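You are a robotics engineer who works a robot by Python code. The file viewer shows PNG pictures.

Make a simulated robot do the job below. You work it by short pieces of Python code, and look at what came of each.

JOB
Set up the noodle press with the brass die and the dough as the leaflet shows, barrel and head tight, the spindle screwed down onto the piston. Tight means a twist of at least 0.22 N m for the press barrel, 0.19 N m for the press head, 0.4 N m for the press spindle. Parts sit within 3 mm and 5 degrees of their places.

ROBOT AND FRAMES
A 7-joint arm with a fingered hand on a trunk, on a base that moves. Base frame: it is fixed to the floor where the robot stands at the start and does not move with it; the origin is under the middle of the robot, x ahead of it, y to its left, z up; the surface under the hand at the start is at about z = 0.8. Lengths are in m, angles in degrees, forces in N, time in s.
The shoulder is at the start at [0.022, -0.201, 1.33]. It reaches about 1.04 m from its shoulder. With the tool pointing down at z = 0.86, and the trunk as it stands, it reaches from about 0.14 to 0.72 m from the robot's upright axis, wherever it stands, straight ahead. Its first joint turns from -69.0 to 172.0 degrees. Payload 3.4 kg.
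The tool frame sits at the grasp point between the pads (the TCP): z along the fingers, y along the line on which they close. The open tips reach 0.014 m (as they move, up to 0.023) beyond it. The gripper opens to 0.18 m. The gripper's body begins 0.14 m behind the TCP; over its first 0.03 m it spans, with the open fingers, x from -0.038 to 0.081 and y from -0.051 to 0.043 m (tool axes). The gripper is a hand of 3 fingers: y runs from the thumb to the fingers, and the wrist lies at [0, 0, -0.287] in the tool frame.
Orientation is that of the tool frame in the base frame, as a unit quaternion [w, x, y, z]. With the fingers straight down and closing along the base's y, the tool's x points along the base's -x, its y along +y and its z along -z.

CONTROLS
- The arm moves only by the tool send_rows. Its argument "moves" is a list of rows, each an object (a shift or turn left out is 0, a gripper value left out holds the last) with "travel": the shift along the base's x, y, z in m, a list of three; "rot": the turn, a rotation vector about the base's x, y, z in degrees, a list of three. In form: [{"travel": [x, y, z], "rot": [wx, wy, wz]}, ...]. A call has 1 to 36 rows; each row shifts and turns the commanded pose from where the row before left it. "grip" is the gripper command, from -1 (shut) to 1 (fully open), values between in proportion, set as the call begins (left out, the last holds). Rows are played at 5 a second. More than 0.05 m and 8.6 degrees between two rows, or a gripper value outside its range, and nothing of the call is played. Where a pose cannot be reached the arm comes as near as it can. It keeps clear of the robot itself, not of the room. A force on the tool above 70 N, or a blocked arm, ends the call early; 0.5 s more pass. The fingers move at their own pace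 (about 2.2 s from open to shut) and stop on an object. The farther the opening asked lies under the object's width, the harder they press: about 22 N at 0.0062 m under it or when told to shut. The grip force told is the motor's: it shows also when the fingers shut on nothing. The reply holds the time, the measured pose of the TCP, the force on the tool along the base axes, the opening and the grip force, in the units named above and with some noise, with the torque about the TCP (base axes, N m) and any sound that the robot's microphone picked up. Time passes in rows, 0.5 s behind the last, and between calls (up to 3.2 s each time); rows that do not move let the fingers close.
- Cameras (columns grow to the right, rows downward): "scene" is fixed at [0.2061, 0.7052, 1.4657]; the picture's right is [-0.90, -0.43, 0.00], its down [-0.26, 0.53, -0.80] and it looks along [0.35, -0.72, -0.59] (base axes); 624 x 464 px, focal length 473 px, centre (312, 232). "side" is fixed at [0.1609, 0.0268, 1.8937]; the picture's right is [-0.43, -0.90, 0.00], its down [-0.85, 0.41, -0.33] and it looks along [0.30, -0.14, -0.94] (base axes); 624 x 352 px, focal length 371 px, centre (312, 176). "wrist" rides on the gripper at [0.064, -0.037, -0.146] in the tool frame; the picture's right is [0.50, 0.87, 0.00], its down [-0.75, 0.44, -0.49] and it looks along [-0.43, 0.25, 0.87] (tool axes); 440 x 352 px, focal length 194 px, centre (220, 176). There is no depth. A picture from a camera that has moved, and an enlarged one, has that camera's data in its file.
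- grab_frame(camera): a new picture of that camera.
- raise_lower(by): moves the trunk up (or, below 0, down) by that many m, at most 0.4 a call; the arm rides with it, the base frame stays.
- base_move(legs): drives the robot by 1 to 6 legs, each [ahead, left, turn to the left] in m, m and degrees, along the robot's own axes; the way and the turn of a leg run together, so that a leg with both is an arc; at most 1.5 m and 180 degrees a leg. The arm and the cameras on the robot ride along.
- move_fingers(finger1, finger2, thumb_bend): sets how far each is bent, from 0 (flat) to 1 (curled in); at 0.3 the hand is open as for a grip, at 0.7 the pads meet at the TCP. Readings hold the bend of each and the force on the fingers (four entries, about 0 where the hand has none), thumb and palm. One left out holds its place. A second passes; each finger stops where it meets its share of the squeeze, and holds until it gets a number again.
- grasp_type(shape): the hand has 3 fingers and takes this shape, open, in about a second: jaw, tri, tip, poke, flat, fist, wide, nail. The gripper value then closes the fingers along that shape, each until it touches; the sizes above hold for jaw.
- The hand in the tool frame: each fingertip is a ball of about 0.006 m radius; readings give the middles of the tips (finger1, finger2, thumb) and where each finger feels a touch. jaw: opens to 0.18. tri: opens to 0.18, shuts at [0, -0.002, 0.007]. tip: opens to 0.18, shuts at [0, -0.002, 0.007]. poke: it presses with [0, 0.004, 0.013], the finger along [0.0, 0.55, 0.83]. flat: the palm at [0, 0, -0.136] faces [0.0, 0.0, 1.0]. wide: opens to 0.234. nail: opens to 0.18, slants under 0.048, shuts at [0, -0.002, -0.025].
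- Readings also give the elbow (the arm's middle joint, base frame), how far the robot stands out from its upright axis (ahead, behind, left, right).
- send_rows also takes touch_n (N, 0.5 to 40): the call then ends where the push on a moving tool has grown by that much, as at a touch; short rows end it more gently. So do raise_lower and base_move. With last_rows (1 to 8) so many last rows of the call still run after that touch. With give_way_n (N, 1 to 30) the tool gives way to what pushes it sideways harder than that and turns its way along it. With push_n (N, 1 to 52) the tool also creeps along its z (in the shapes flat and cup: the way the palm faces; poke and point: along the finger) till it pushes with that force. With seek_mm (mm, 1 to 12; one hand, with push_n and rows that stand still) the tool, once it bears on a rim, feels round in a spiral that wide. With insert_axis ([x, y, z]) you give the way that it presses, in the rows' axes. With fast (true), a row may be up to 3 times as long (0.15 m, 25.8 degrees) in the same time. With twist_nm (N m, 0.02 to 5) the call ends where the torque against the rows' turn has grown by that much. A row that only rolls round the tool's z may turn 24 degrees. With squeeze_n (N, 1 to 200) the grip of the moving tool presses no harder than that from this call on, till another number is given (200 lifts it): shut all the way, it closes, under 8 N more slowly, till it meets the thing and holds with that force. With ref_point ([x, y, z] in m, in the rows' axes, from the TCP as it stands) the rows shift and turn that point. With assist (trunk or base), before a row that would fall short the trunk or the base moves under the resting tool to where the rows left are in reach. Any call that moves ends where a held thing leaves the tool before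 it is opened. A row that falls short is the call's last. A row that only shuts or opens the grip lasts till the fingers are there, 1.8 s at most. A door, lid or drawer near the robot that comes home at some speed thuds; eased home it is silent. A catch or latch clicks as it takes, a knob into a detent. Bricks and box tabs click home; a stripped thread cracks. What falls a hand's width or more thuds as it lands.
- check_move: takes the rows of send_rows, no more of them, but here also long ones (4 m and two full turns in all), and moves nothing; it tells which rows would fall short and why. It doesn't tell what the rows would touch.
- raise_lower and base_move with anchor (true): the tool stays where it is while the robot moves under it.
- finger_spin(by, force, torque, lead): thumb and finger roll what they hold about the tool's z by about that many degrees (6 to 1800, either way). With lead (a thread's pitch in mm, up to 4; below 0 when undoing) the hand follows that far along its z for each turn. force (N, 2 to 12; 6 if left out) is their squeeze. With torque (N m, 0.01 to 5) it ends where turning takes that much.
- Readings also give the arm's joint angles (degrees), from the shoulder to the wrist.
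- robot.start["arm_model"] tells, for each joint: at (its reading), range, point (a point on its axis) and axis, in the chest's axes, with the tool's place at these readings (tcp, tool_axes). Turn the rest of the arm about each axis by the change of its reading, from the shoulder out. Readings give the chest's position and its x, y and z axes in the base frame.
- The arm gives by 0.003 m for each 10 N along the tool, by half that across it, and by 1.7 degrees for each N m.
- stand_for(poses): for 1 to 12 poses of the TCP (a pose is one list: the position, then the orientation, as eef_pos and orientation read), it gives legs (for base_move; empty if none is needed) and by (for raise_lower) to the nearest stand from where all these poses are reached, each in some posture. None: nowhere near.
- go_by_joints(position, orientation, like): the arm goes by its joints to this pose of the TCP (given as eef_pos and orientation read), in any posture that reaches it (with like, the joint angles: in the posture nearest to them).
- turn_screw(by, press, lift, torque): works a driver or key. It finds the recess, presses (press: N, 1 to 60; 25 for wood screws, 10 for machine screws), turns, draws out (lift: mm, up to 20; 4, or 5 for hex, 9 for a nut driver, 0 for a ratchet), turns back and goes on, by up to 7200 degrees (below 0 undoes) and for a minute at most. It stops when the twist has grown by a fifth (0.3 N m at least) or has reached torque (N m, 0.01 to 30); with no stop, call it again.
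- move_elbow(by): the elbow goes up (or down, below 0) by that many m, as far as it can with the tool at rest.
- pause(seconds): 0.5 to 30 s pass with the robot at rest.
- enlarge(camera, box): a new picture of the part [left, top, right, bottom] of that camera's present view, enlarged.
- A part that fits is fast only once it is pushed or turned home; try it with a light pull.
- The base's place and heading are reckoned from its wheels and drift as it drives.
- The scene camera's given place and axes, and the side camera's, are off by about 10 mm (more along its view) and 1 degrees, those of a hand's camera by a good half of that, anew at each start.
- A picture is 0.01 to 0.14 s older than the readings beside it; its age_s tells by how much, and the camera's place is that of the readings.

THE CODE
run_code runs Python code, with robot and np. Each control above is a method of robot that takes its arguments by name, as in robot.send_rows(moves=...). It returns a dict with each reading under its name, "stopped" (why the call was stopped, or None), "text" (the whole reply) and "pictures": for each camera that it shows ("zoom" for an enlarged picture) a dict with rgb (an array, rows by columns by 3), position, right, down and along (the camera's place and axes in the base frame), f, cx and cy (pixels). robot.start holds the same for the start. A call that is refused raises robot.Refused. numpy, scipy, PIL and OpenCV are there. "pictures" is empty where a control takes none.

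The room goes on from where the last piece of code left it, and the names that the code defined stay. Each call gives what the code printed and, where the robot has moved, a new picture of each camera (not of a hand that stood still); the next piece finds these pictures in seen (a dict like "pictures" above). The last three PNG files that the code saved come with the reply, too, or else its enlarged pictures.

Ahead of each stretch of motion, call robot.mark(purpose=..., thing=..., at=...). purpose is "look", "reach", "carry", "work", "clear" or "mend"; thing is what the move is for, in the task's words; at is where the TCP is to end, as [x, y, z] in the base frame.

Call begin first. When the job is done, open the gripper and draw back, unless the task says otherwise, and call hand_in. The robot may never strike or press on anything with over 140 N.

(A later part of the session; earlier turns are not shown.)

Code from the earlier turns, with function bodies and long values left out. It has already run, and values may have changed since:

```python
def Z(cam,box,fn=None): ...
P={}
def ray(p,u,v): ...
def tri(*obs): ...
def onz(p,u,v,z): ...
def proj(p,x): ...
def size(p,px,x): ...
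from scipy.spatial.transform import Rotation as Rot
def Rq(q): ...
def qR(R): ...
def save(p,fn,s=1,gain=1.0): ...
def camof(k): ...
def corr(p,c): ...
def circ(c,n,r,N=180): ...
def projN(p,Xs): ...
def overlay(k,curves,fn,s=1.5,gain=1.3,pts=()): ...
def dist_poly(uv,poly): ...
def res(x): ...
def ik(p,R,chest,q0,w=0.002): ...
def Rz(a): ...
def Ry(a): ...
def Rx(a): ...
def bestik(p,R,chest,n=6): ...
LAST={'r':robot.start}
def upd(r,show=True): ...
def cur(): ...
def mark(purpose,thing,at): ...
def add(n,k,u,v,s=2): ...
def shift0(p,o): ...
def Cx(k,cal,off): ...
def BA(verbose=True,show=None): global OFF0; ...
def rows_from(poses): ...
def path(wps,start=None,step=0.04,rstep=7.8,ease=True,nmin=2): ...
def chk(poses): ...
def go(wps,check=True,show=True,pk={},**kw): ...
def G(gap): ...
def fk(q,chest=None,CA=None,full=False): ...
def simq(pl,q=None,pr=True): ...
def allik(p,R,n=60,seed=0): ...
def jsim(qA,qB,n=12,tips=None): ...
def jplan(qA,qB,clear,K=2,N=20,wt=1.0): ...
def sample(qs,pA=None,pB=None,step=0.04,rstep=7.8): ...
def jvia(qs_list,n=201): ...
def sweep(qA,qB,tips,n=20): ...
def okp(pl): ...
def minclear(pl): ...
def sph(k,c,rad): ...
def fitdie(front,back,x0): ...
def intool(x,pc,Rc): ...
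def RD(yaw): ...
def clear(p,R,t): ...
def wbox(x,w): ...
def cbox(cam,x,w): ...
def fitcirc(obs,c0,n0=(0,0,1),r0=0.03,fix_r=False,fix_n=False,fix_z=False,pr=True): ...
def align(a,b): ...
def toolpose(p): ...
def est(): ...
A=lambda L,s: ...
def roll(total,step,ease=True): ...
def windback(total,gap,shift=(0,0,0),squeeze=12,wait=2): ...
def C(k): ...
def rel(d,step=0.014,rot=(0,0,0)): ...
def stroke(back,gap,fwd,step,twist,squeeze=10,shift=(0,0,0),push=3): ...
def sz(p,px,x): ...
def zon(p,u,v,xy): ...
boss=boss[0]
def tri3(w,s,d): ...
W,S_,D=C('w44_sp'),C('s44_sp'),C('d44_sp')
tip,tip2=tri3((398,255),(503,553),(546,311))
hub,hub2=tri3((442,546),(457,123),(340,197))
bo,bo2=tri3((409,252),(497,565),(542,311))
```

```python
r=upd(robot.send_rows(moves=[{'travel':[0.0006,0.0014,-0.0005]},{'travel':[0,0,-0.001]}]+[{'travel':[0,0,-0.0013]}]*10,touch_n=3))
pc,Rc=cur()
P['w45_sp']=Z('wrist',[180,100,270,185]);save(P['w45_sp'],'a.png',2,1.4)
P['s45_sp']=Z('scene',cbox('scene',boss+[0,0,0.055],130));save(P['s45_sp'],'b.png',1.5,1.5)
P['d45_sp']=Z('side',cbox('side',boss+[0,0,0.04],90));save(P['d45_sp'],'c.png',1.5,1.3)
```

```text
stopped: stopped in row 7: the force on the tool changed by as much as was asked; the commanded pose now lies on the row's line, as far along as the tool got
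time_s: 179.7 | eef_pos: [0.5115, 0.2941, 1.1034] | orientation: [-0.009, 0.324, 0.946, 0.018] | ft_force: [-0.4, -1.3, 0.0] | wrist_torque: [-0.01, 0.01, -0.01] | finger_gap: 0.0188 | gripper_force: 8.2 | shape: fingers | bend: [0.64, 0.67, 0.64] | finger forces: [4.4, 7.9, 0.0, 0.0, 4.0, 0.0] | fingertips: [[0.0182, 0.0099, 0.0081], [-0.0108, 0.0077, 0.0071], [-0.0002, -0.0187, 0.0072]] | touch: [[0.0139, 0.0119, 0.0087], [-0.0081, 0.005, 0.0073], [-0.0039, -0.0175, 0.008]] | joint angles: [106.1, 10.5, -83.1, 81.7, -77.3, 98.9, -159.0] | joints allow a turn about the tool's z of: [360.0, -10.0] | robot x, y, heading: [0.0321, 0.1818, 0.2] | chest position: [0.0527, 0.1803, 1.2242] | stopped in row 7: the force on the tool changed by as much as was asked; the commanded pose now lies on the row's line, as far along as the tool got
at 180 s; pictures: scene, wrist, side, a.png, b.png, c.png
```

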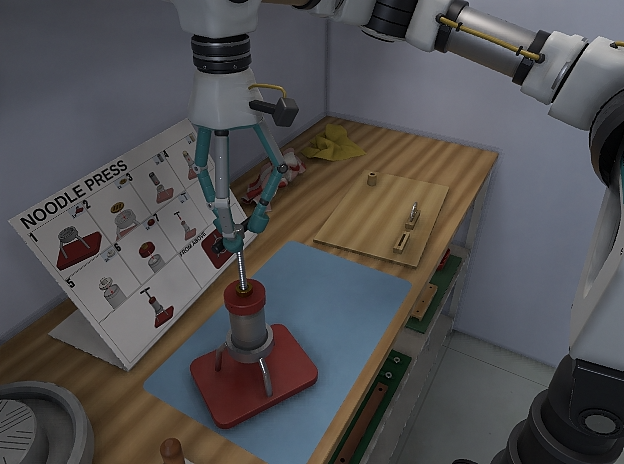

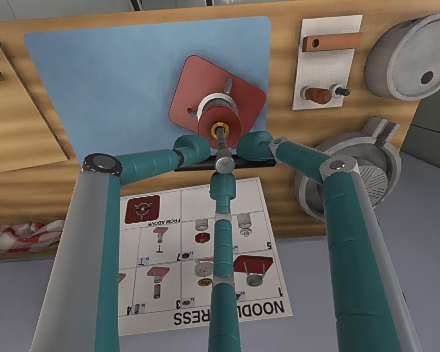

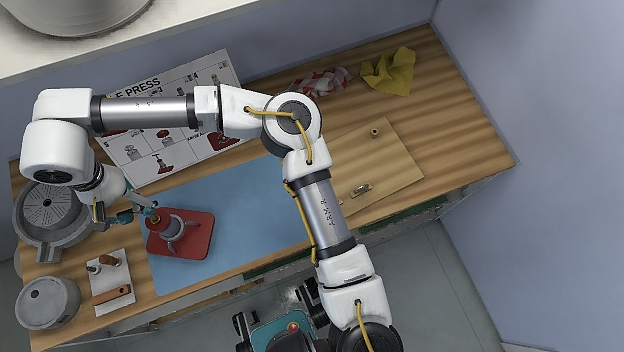

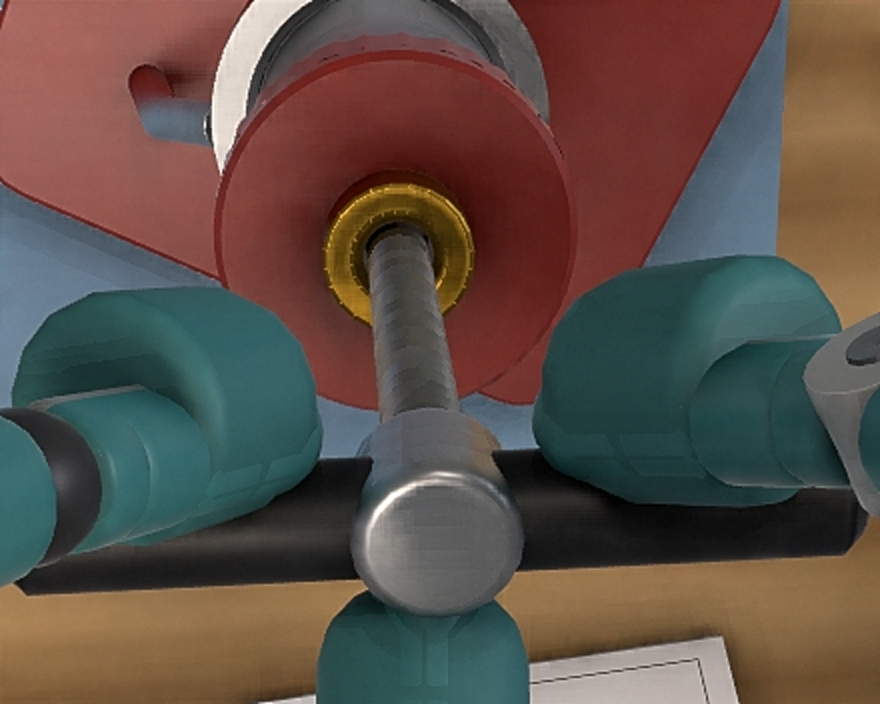

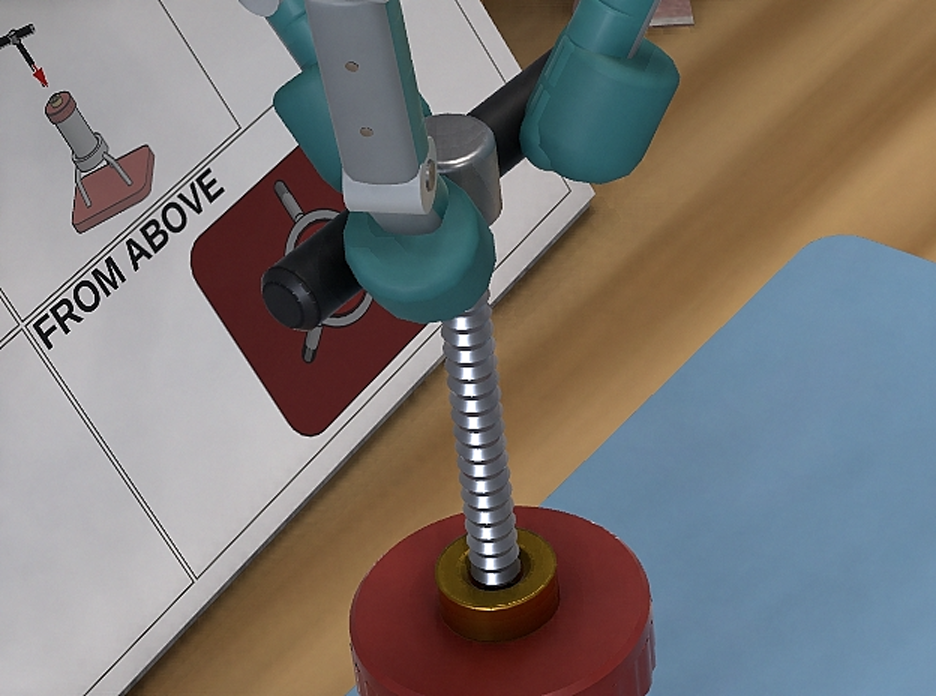

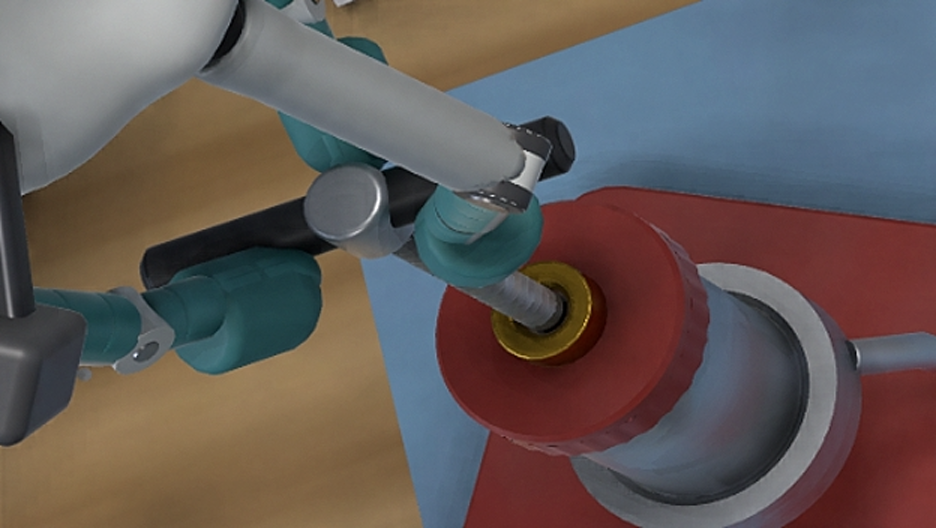

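```python
mark('work','press spindle',[0.5123,0.294,1.087])
z0=cur()[0][2];q0=LAST['r']['joint angles'][6]
rows=roll(301,8.5);print(len(rows),robot.check_move(moves=rows)['text'].split('\n')[0])
r=upd(robot.send_rows(moves=rows,push_n=2.5,twist_nm=0.15))
print('sank',z0-cur()[0][2],'turned',r['joint angles'][6]-q0)
pc,Rc=cur()
P['w46_sp']=Z('wrist',[150,100,300,220]);overlay('w46_sp@t',[circ([0,0,0.0005],[0,0,1],0.008)],'a.png',2,1.2)
P['s46_sp']=Z('scene',cbox('scene',boss+[0,0,0.055],130));save(P['s46_sp'],'b.png',1.5,1.5)
P['d46_sp']=Z('side',cbox('side',boss+[0,0,0.04],90));save(P['d46_sp'],'c.png',1.5,1.3)
```

```text
36 every row is in reach
stopped: None
time_s: 187.4 | eef_pos: [0.5121, 0.2934, 1.1008] | orientation: [-0.018, -0.184, 0.983, 0.012] | ft_force: [2.1, -0.3, 1.4] | wrist_torque: [0.01, -0.01, 0.09] | finger_gap: 0.0191 | gripper_force: 5.2 | shape: fingers | bend: [0.63, 0.66, 0.64] | finger forces: [4.5, 5.5, 0.0, 0.0, 0.3, 0.1] | fingertips: [[0.0195, 0.0107, 0.0064], [-0.0109, 0.0091, 0.0088], [-0.0002, -0.0194, 0.0061]] | touch: [[0.0152, 0.0122, 0.0076], [-0.0077, 0.0062, 0.0091], -] | joint angles: [121.8, 9.2, -106.5, 80.8, -57.5, 84.6, 134.4] | joints allow a turn about the tool's z of: [60.0, -310.0] | robot x, y, heading: [0.0322, 0.1818, 0.2] | chest position: [0.053, 0.1808, 1.2242]
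sank 0.0025999999999999357 turned 293.4
at 187 s; pictures: scene, wrist, side, a.png, b.png, c.png
```

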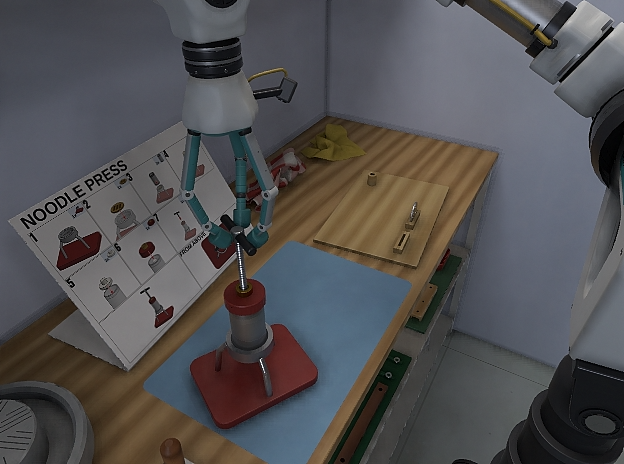

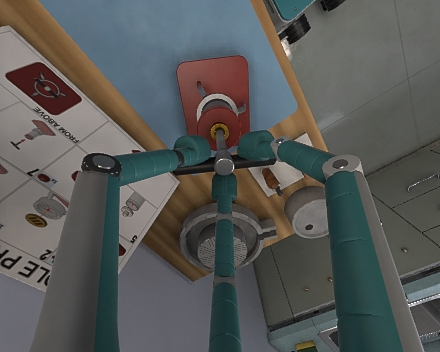

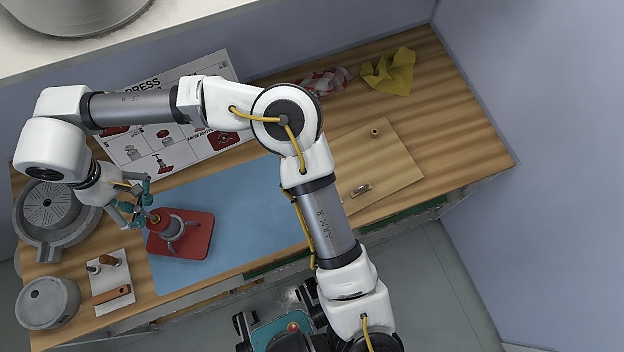

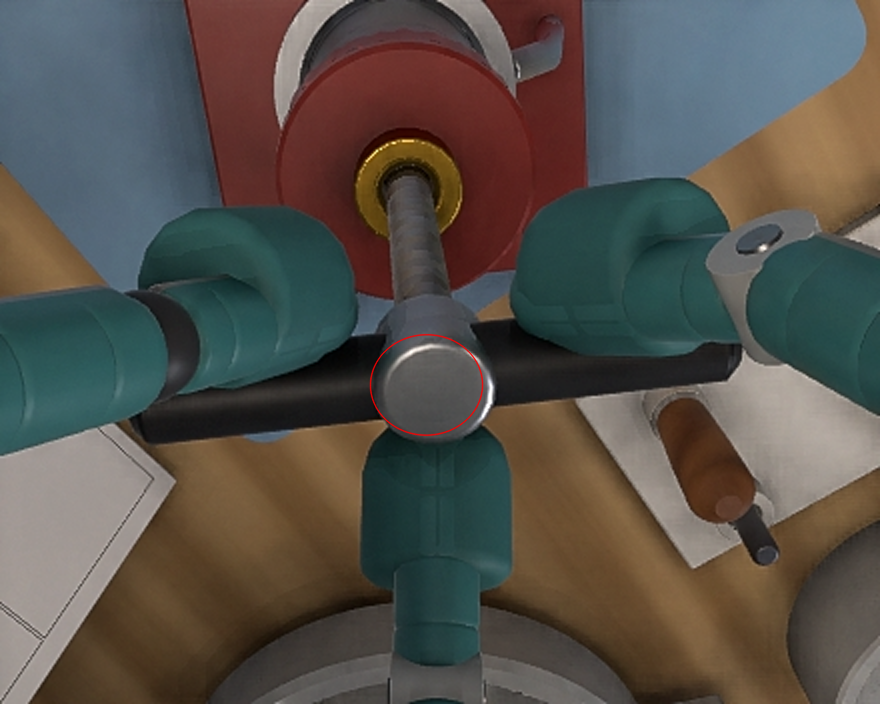

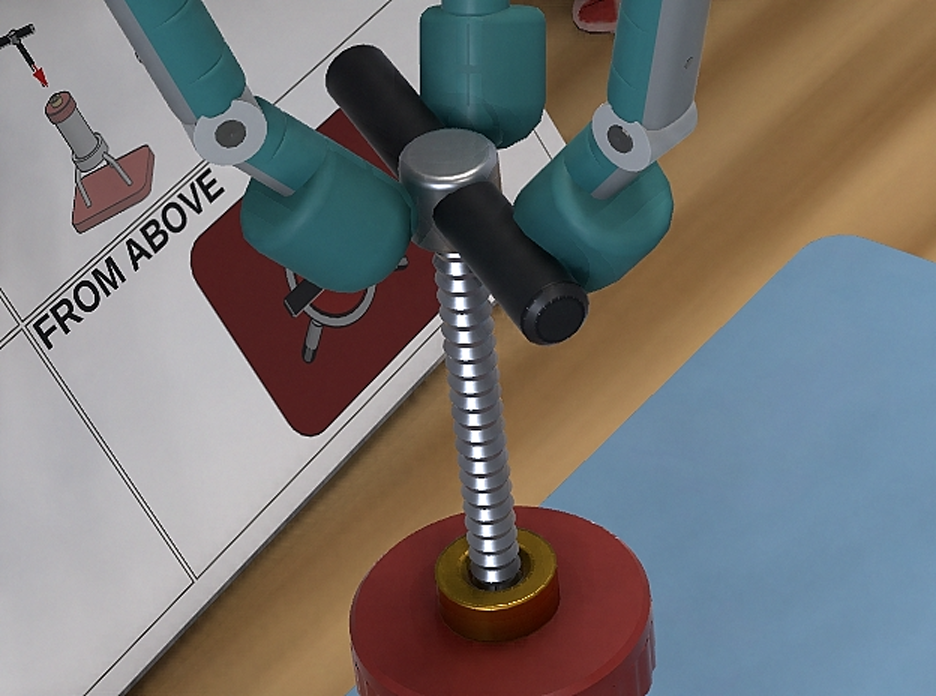

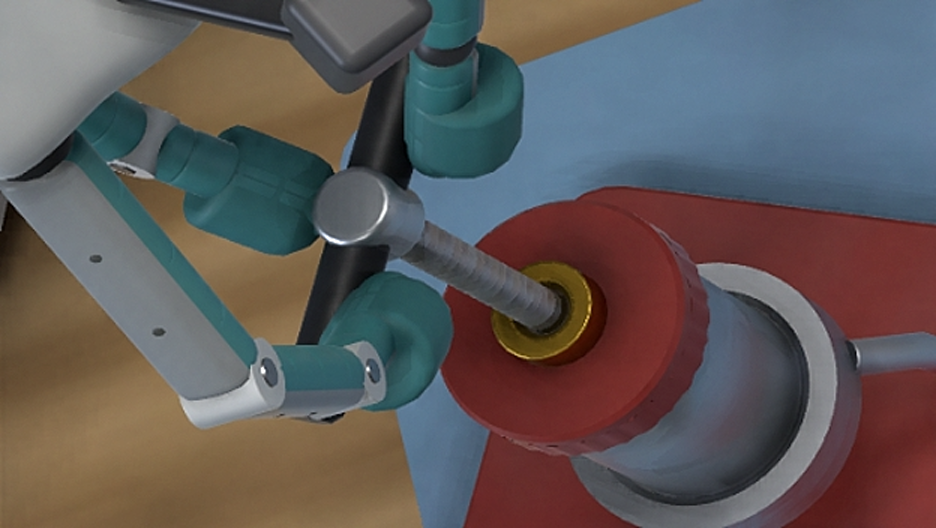

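```python
def yawof(R): return np.degrees(np.arctan2(-R[0,1],R[1,1]))%360
hubz=tri((C('s46_sp'),448/1.5,154/1.5),(C('d46_sp'),351/1.5,206/1.5));print('hub top',hubz, 'was',tri((C('s45_sp'),453/1.5,140/1.5),(C('d45_sp'),343/1.5,203/1.5)))
Wt=C('w46_sp@t');e1=onz(Wt,140/2,403/2,0.008);e2=onz(Wt,738/2,340/2,0.008)
e1=onz(Wt,150/2,444/2,0.008);e2=onz(Wt,726/2,382/2,0.008)
v=Rc@(e2-e1);beta=np.degrees(np.arctan2(v[1],v[0]))%180;print('bar',beta,'yaw',yawof(Rc),r['elbow'])
def hop(back,target,first=True,gap=0.054,lift=0.019):
    """open, rise over the bar, wind back, come down at target; the tool is set upright on the way up"""
    pc,Rc=cur();up=Rot.from_matrix(align(Rc[:,2],[0,0,-1])).as_rotvec(degrees=True);d=np.array(target)-pc
    n=int(np.ceil((back-12)/23.9));f=lambda a:[round(float(x),5) for x in a]
    rows=[{},{'travel':f([d[0]*.5,d[1]*.5,lift*.45]),'rot':f(up)},{'travel':f([d[0]*.5,d[1]*.5,lift*.55]),'rot':[0,0,6]}]
    rows+=[{'rot':[0,0,round((back-12)/n,3)]}]*n
    dz=d[2]-lift;rows+=[{'travel':f([0,0,dz*.25]),'rot':[0,0,6]},{'travel':f([0,0,dz*.45])},{'travel':f([0,0,dz*.3])}]
    t=robot.check_move(moves=rows)['text'];assert 'fall short' not in t,t
    return upd(robot.send_rows(moves=rows,grip=G(gap),squeeze_n=20))
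psi=beta+180;back=(psi-yawof(Rc))%360;print(psi,back)
```

```text
hub top (array([0.5123, 0.2936, 1.0993]), [0.0004, 0.0004]) was (array([0.5115, 0.2935, 1.1029]), [0.0002, 0.0002])
bar 148.37458536522286 yaw 21.177314544467468 [0.4088, -0.0497, 1.405]
328.37458536522286 307.19727082075536
at 187 s; pictures: none, as the robot has not moved
```

```python
r=hop(304,[0.5124,0.2937,1.1003],gap=0.06)
pc,Rc=cur();print(yawof(Rc),r['elbow'])
P['w47_sp']=Z('wrist',[150,100,300,220]);overlay('w47_sp@t',[circ([0,0,0.0005],[0,0,1],0.008)],'a.png',2,1.2)
P['s47_sp']=Z('scene',cbox('scene',boss+[0,0,0.055],130));save(P['s47_sp'],'b.png',1.5,1.5)
```

```text
stopped: None
time_s: 192.8 | eef_pos: [0.5116, 0.294, 1.099] | orientation: [-0.004, 0.301, 0.954, 0.0] | ft_force: [0.5, -1.0, 0.1] | wrist_torque: [0.03, 0.0, 0.0] | finger_gap: 0.0603 | gripper_force: 0.2 | shape: jaw | bend: [0.57, 0.57, 0.57] | finger forces: [0.1, 0.0, 0.0, 0.0, 0.1, 0.1] | fingertips: [[0.0309, 0.0178, 0.007], [-0.0308, 0.0179, 0.0059], [0.0006, -0.0356, 0.0071]] | joint angles: [106.2, 9.1, -83.4, 80.6, -78.0, 100.5, -161.7] | joints allow a turn about the tool's z of: [360.0, -10.0] | robot x, y, heading: [0.0321, 0.1818, 0.2] | chest position: [0.0537, 0.1801, 1.2238]
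324.97813460257066 [0.4402, -0.0484, 1.3151]
at 193 s; pictures: scene, wrist, side, a.png, b.png
```

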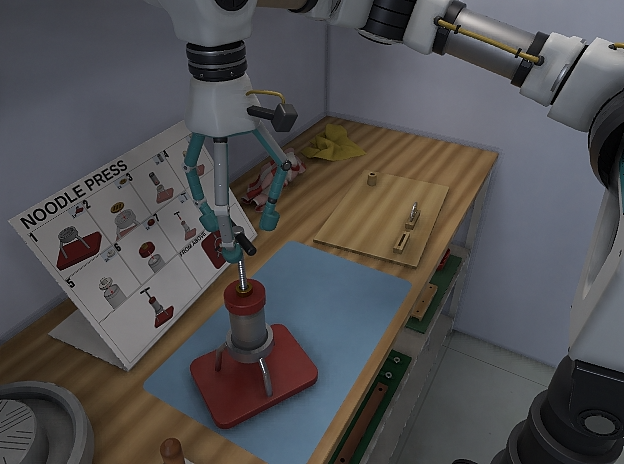

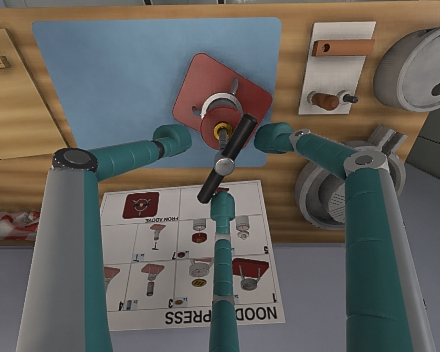

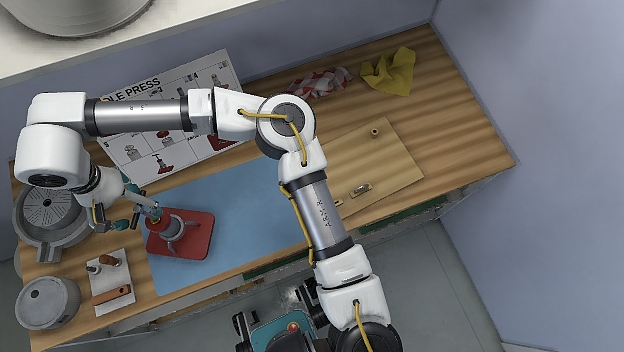

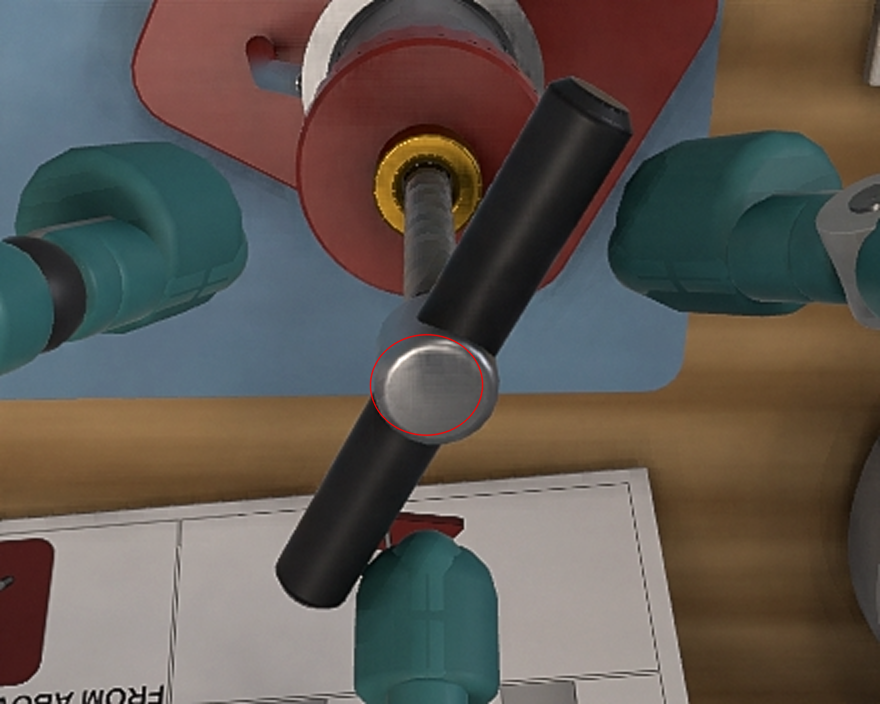

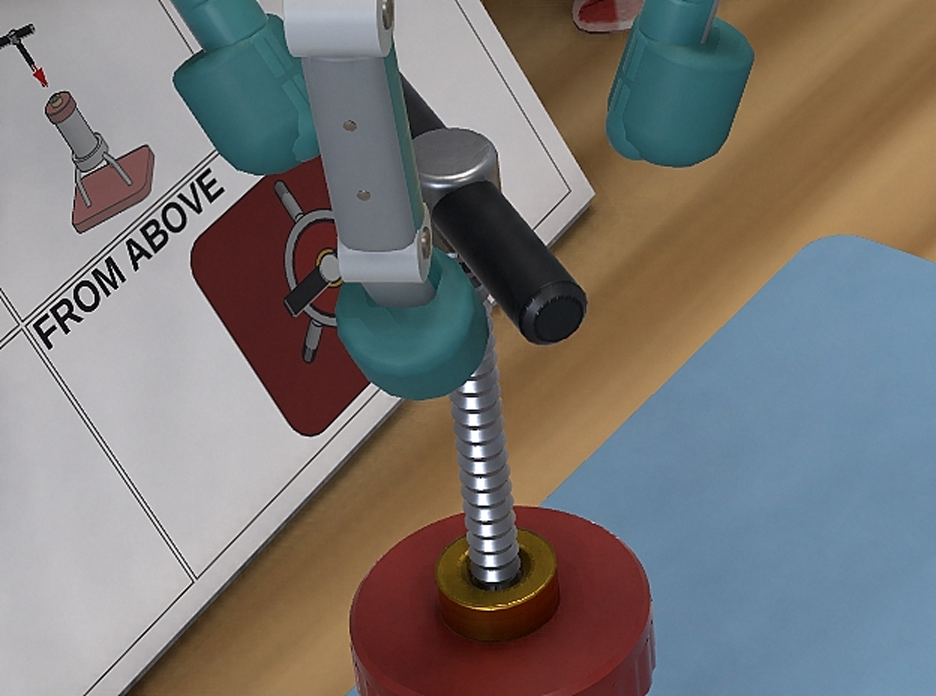

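```python
def tgrip(hubfinger,bar=0.641,hub=0.678):
    b=[bar]*3;b[hubfinger]=hub
    r=upd(robot.move_fingers(finger1=b[0],finger2=b[1],thumb_bend=b[2]),False);print('grip',r['fingertips'],r['finger forces'],r['mean force'],r['wrist_torque']);return r
def look(n):
    P['w%d_sp'%n]=Z('wrist',[150,100,300,220]);overlay('w%d_sp@t'%n,[circ([0,0,0.0005],[0,0,1],0.008)],'a.png',2,1.2)
    P['s%d_sp'%n]=Z('scene',cbox('scene',boss+[0,0,0.055],130));save(P['s%d_sp'%n],'b.png',1.5,1.5)
    P['d%d_sp'%n]=Z('side',cbox('side',boss+[0,0,0.04],90));save(P['d%d_sp'%n],'c.png',1.5,1.3)
tgrip(2)
z0=cur()[0][2]
r=upd(robot.send_rows(moves=roll(304,20),push_n=2,twist_nm=0.22))
pc,Rc=cur();print('sank',z0-pc[2],yawof(Rc));look(48)
```

```text
grip [[0.0149, 0.0085, 0.0064], [-0.0161, 0.0094, 0.0079], [0.0004, -0.0153, 0.0081]] [2.7, 5.9, 0.0, 0.0, 3.2, 0.0] [1.88, 2.06, -0.01] [0.02, 0.02, 0.06]
stopped: None
time_s: 197.8 | eef_pos: [0.5121, 0.2943, 1.0917] | orientation: [-0.002, -0.181, 0.983, 0.002] | ft_force: [-2.6, 2.0, 1.6] | wrist_torque: [-0.01, 0.02, 0.06] | finger_gap: 0.0141 | gripper_force: 5.4 | shape: fingers | bend: [0.64, 0.63, 0.68] | finger forces: [0.9, 4.5, 0.0, 0.1, 4.6, 0.0] | fingertips: [[0.0172, 0.0111, 0.0072], [-0.019, 0.011, 0.0089], [-0.0001, -0.0124, 0.008]] | touch: [[0.0172, 0.0057, 0.0055], [-0.0195, 0.0067, 0.0062], [0.0001, -0.0075, 0.0082]] | joint angles: [121.6, 8.9, -105.9, 82.3, -60.1, 84.1, 136.8] | joints allow a turn about the tool's z of: [60.0, -310.0] | robot x, y, heading: [0.0321, 0.1818, 0.2] | chest position: [0.0525, 0.1815, 1.2239]
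sank 0.005700000000000038 20.865620752075053
at 198 s; pictures: scene, wrist, side, a.png, b.png, c.png
```

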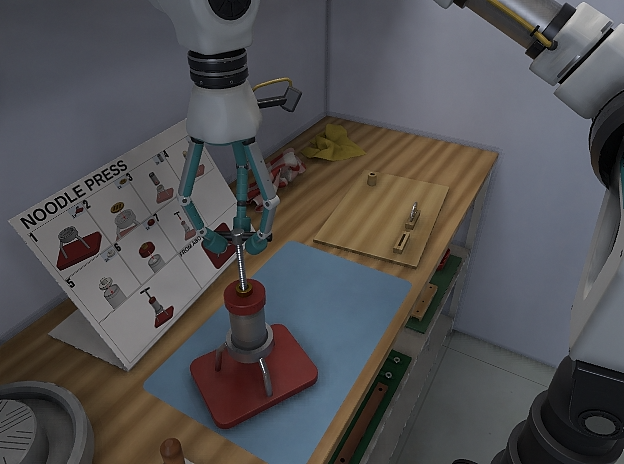

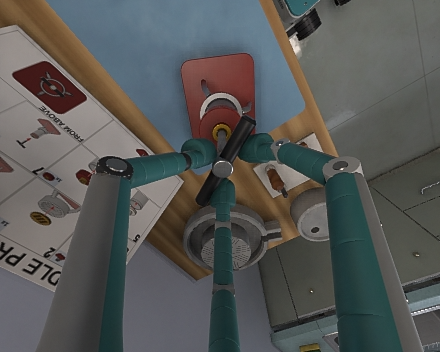

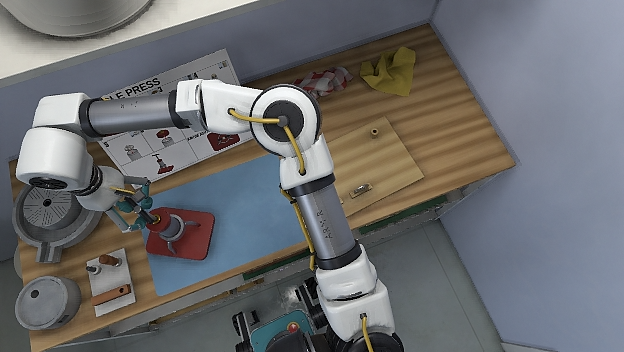

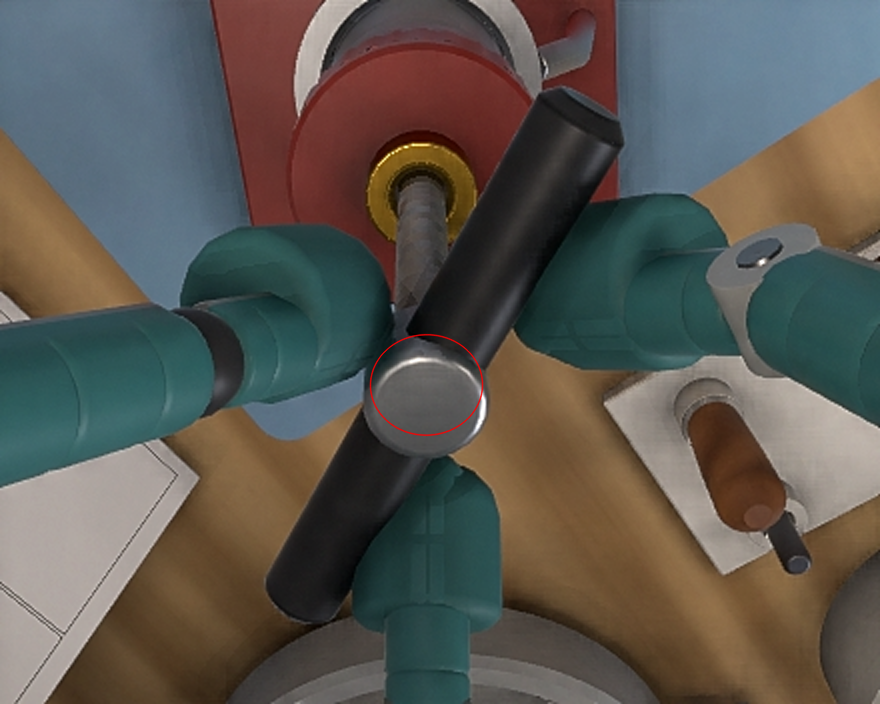

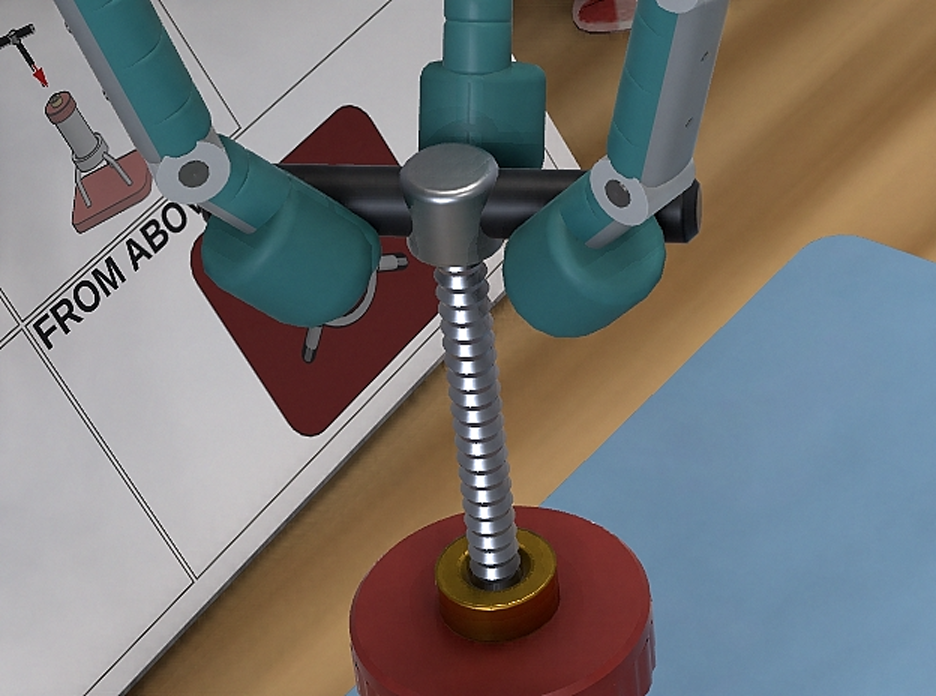

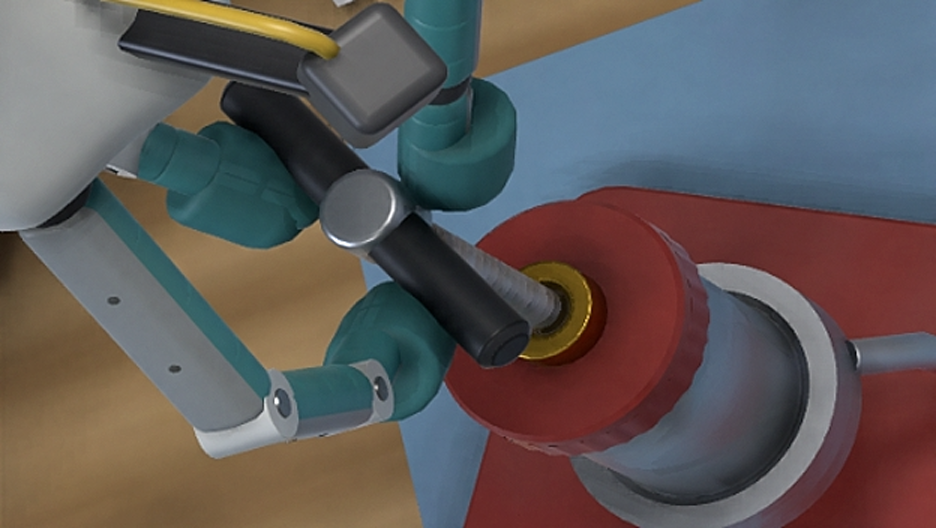

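```python
def barang(n,a,b):
    D=C('d%d_sp'%n);z=HZ-0.0072;v=onz(D,b[0]/1.5,b[1]/1.5,z)-onz(D,a[0]/1.5,a[1]/1.5,z);return np.degrees(np.arctan2(v[1],v[0]))%180
h=tri((C('s48_sp'),449/1.5,169/1.5),(C('d48_sp'),357/1.5,208/1.5));HZ=h[0][2];print(h)
Wt=C('w48_sp@t');v=Rc@(onz(Wt,585/2,117/2,0.005)-onz(Wt,301/2,585/2,0.005));print(np.degrees(np.arctan2(v[1],v[0]))%180,barang(48,(240,103),(503,343)))
```

```text
(array([0.5126, 0.2936, 1.096 ]), [0.0002, 0.0002])
22.737477607877963 25.398497395741288
at 198 s; pictures: none, as the robot has not moved
```

```python
r=hop(303,[0.5125,0.2940,1.0975],gap=0.06,lift=0.023)
P['w49_sp']=Z('wrist',[150,100,300,220]);overlay('w49_sp@t',[circ([0,0,0.0005],[0,0,1],0.008)],'a.png',2,1.2)
P['s49_sp']=Z('scene',cbox('scene',boss+[0,0,0.055],130));save(P['s49_sp'],'b.png',1.5,1.5)
```

```text
stopped: None
time_s: 202.2 | eef_pos: [0.5115, 0.2941, 1.0968] | orientation: [-0.001, 0.309, 0.951, -0.003] | ft_force: [-0.2, -0.4, 0.3] | wrist_torque: [-0.01, 0.01, -0.06] | finger_gap: 0.0602 | gripper_force: 0.1 | shape: jaw | bend: [0.57, 0.57, 0.57] | finger forces: [0.0, 0.1, 0.0, 0.0, 0.1, 0.0] | fingertips: [[0.0323, 0.019, 0.0064], [-0.0324, 0.0184, 0.0071], [0.0, -0.0369, 0.0075]] | joint angles: [106.0, 8.7, -83.2, 80.3, -78.5, 101.0, -160.6] | joints allow a turn about the tool's z of: [360.0, -10.0] | robot x, y, heading: [0.0322, 0.1818, 0.2] | chest position: [0.0523, 0.1804, 1.2234]
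at 202 s; pictures: scene, wrist, side, a.png, b.png
```

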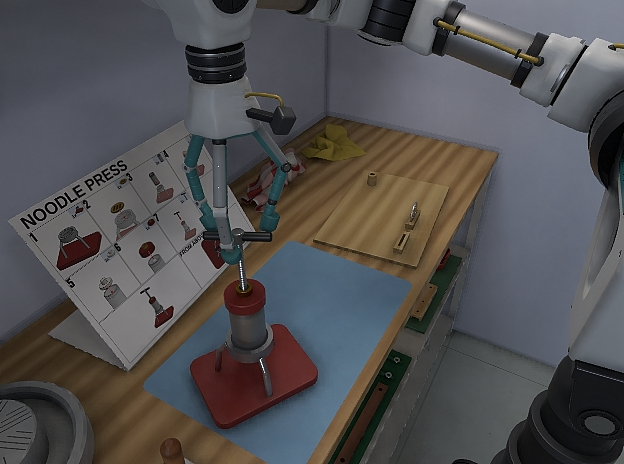

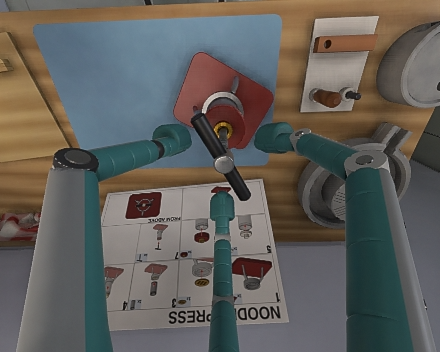

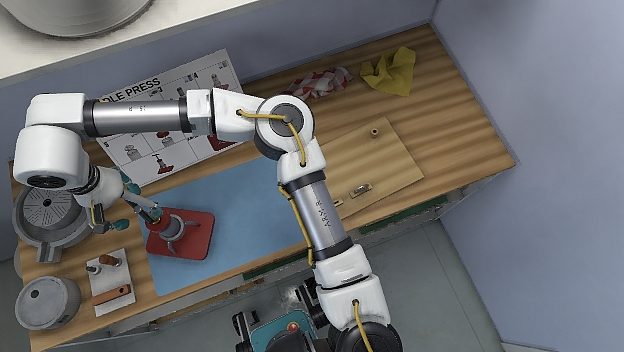

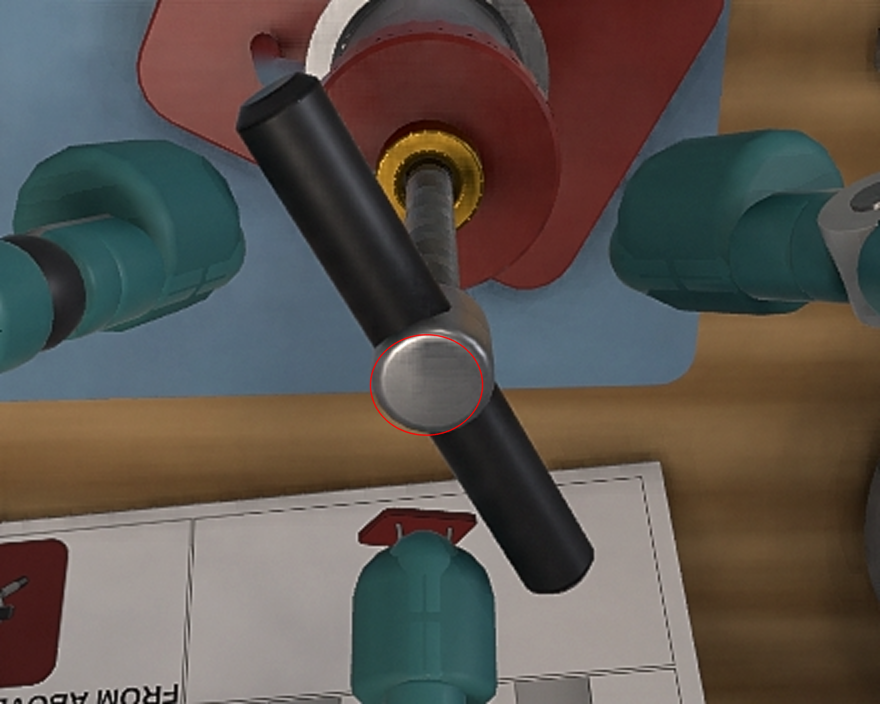

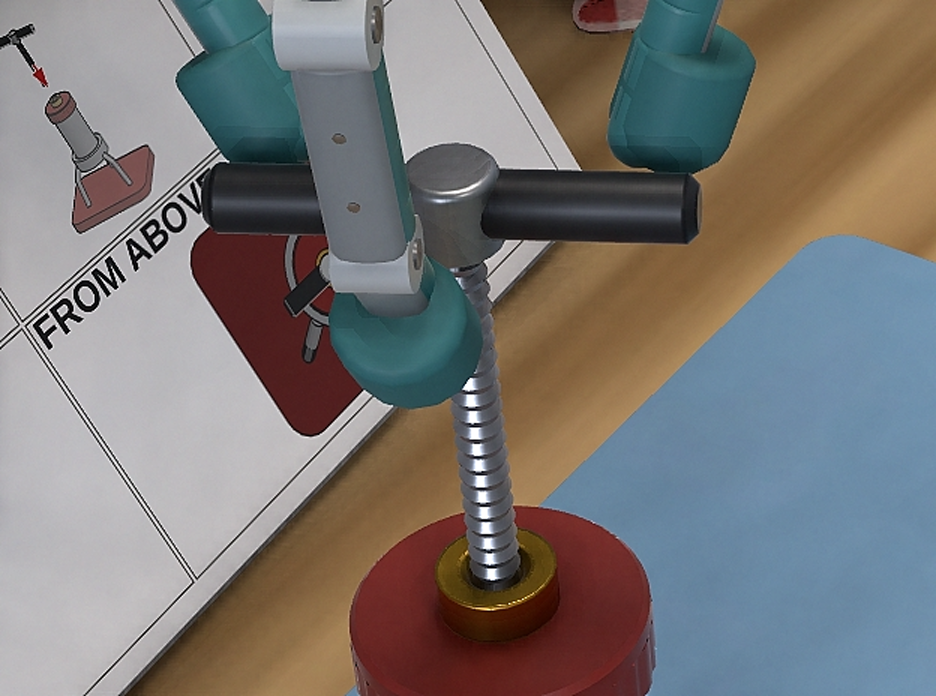

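```python
tgrip(0)
z0=cur()[0][2]
r=upd(robot.send_rows(moves=roll(304,20),push_n=1,twist_nm=0.22))
pc,Rc=cur();print('sank',z0-pc[2],yawof(Rc));look(50)
```

```text
grip [[0.0117, 0.0072, 0.0075], [-0.0171, 0.0089, 0.0079], [0.0006, -0.0195, 0.0067]] [3.7, 1.8, 0.0, 0.0, 2.1, 0.0] [0.02, -0.27, 0.29] [0.03, 0.01, 0.01]
stopped: None
time_s: 207.4 | eef_pos: [0.513, 0.294, 1.0944] | orientation: [0.002, -0.174, 0.985, 0.0] | ft_force: [2.1, 1.9, 1.3] | wrist_torque: [0.0, 0.0, 0.05] | finger_gap: 0.015 | gripper_force: 5.1 | shape: fingers | bend: [0.67, 0.64, 0.64] | finger forces: [3.9, 1.0, 0.1, 0.1, 4.5, 0.0] | fingertips: [[0.0117, 0.0082, 0.0061], [-0.0167, 0.0106, 0.0075], [0.0001, -0.0208, 0.0082]] | touch: [[0.0082, 0.0049, 0.0064], [-0.013, 0.0137, 0.0081], [0.0033, -0.0187, 0.0083]] | joint angles: [121.5, 9.0, -105.0, 82.4, -61.0, 84.7, 138.2] | joints allow a turn about the tool's z of: [60.0, -310.0] | robot x, y, heading: [0.0322, 0.1818, 0.2] | chest position: [0.0526, 0.1809, 1.2235]
sank 0.0026999999999999247 20.03579046822773
at 207 s; pictures: scene, wrist, side, a.png, b.png, c.png
```

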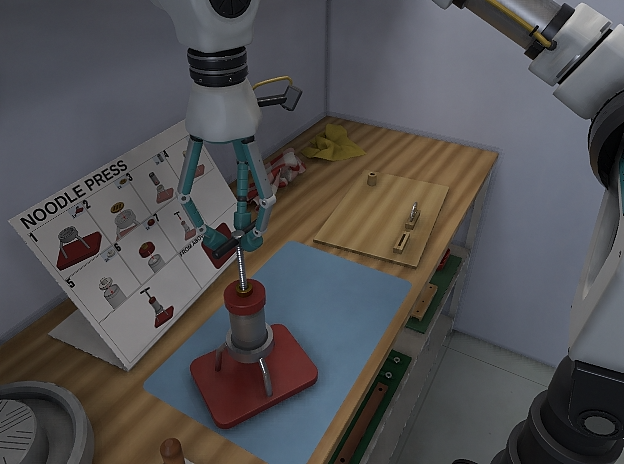

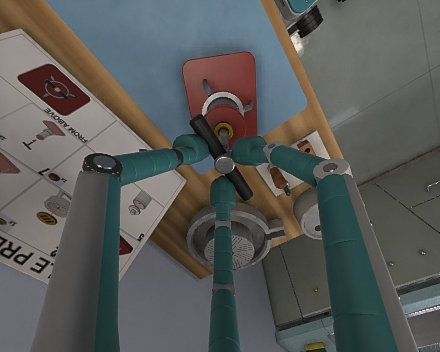

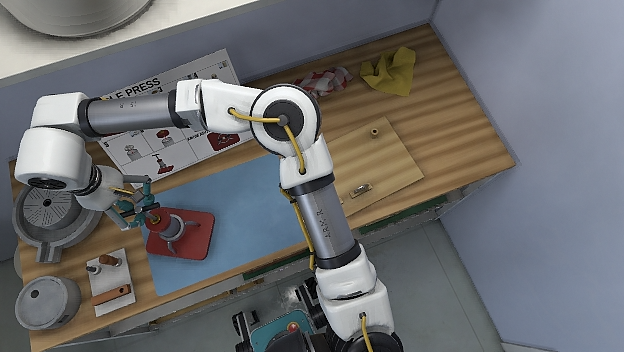

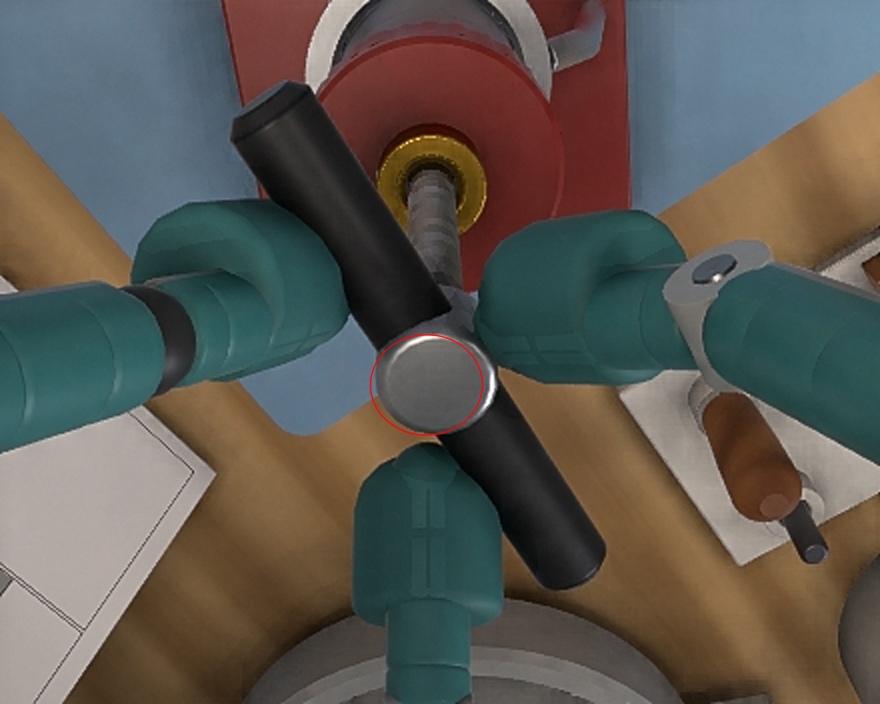

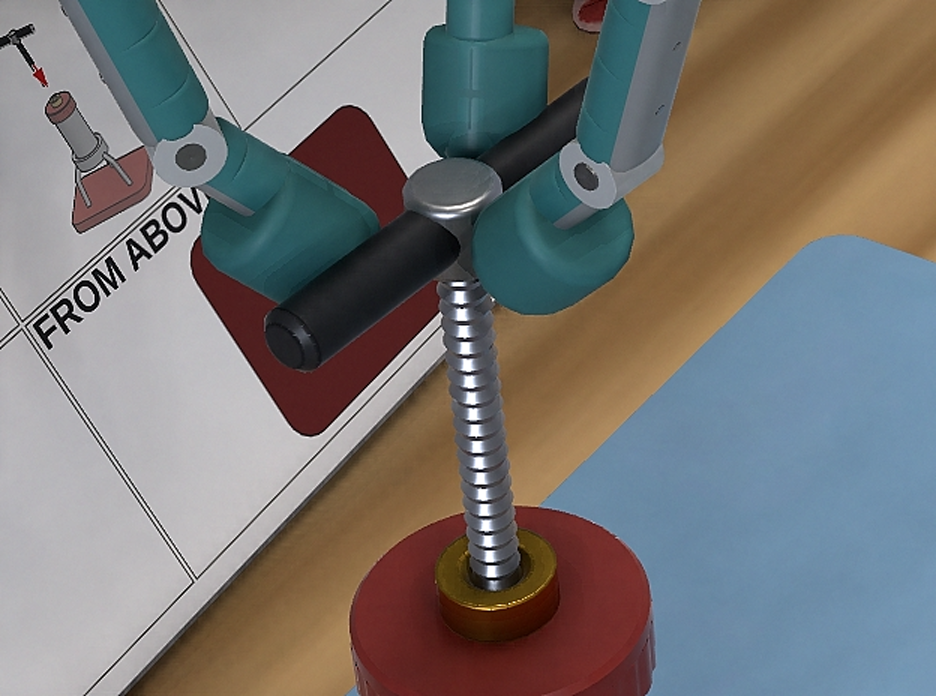

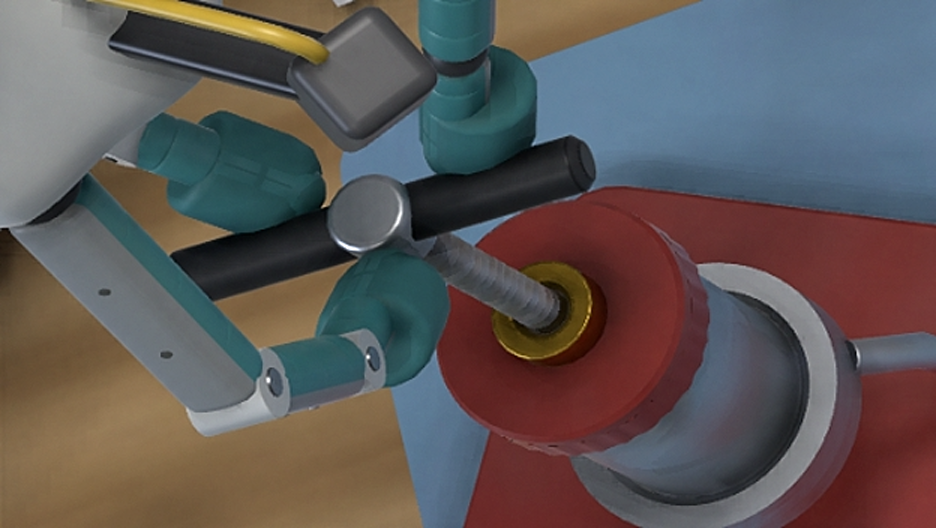

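```python
h=tri((C('s50_sp'),452/1.5,184/1.5),(C('d50_sp'),367/1.5,213/1.5));HZ=h[0][2];print(h)
beta=barang(50,(188,280),(584,164));print(beta)
back=(beta+240)-yawof(Rc);print(back);assert 296<back<308
r=hop(back,[0.5127,0.2942,HZ+0.001],gap=0.06,lift=0.02)
tgrip(1)
z0=cur()[0][2]
r=upd(robot.send_rows(moves=roll(304,18),push_n=1,twist_nm=0.18))
pc,Rc=cur();print('sank',z0-pc[2],yawof(Rc));look(51)
```

```text
(array([0.5124, 0.2933, 1.0924]), [0.0004, 0.0004])
82.04528578593765
302.00949531770993
stopped: None
time_s: 211.7 | eef_pos: [0.5119, 0.2942, 1.0937] | orientation: [-0.005, 0.325, 0.946, -0.001] | ft_force: [1.0, 0.5, -0.1] | wrist_torque: [0.03, -0.01, -0.03] | finger_gap: 0.0587 | gripper_force: 0.1 | shape: jaw | bend: [0.57, 0.57, 0.57] | finger forces: [0.1, 0.0, 0.0, 0.1, 0.0, 0.0] | fingertips: [[0.0327, 0.0184, 0.008], [-0.0323, 0.0174, 0.0072], [0.0, -0.0361, 0.0082]] | joint angles: [104.7, 9.1, -82.8, 80.8, -79.3, 100.8, -158.6] | joints allow a turn about the tool's z of: [360.0, -10.0] | robot x, y, heading: [0.0322, 0.1818, 0.2] | chest position: [0.0528, 0.1801, 1.2278]
grip [[0.016, 0.0091, 0.0058], [-0.0123, 0.0074, 0.0079], [0.0007, -0.0183, 0.0071]] [2.3, 2.9, 0.0, 0.1, 4.2, 0.0] [-1.88, -0.15, -0.21] [-0.03, 0.03, 0.02]
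stopped: None
time_s: 217.2 | eef_pos: [0.511, 0.2949, 1.0902] | orientation: [0.0, -0.158, 0.987, -0.001] | ft_force: [-0.1, -0.3, 0.9] | wrist_torque: [0.0, -0.01, -0.06] | finger_gap: 0.0176 | gripper_force: 1.8 | shape: fingers | bend: [0.65, 0.66, 0.64] | finger forces: [0.2, 1.8, 0.0, 0.1, 2.4, 0.1] | fingertips: [[0.0171, 0.0072, 0.0066], [-0.0134, 0.0067, 0.0079], [0.0003, -0.0207, 0.0075]] | touch: [-, [-0.0079, 0.0045, 0.0085], [-0.0043, -0.0177, 0.008]] | joint angles: [119.1, 9.0, -103.3, 82.2, -63.1, 85.8, 140.9] | joints allow a turn about the tool's z of: [60.0, -310.0] | robot x, y, heading: [0.0322, 0.1818, 0.2] | chest position: [0.0513, 0.1812, 1.2266]
sank 0.0027999999999999137 18.189627858387418
at 217 s; pictures: scene, wrist, side, a.png, b.png, c.png
```

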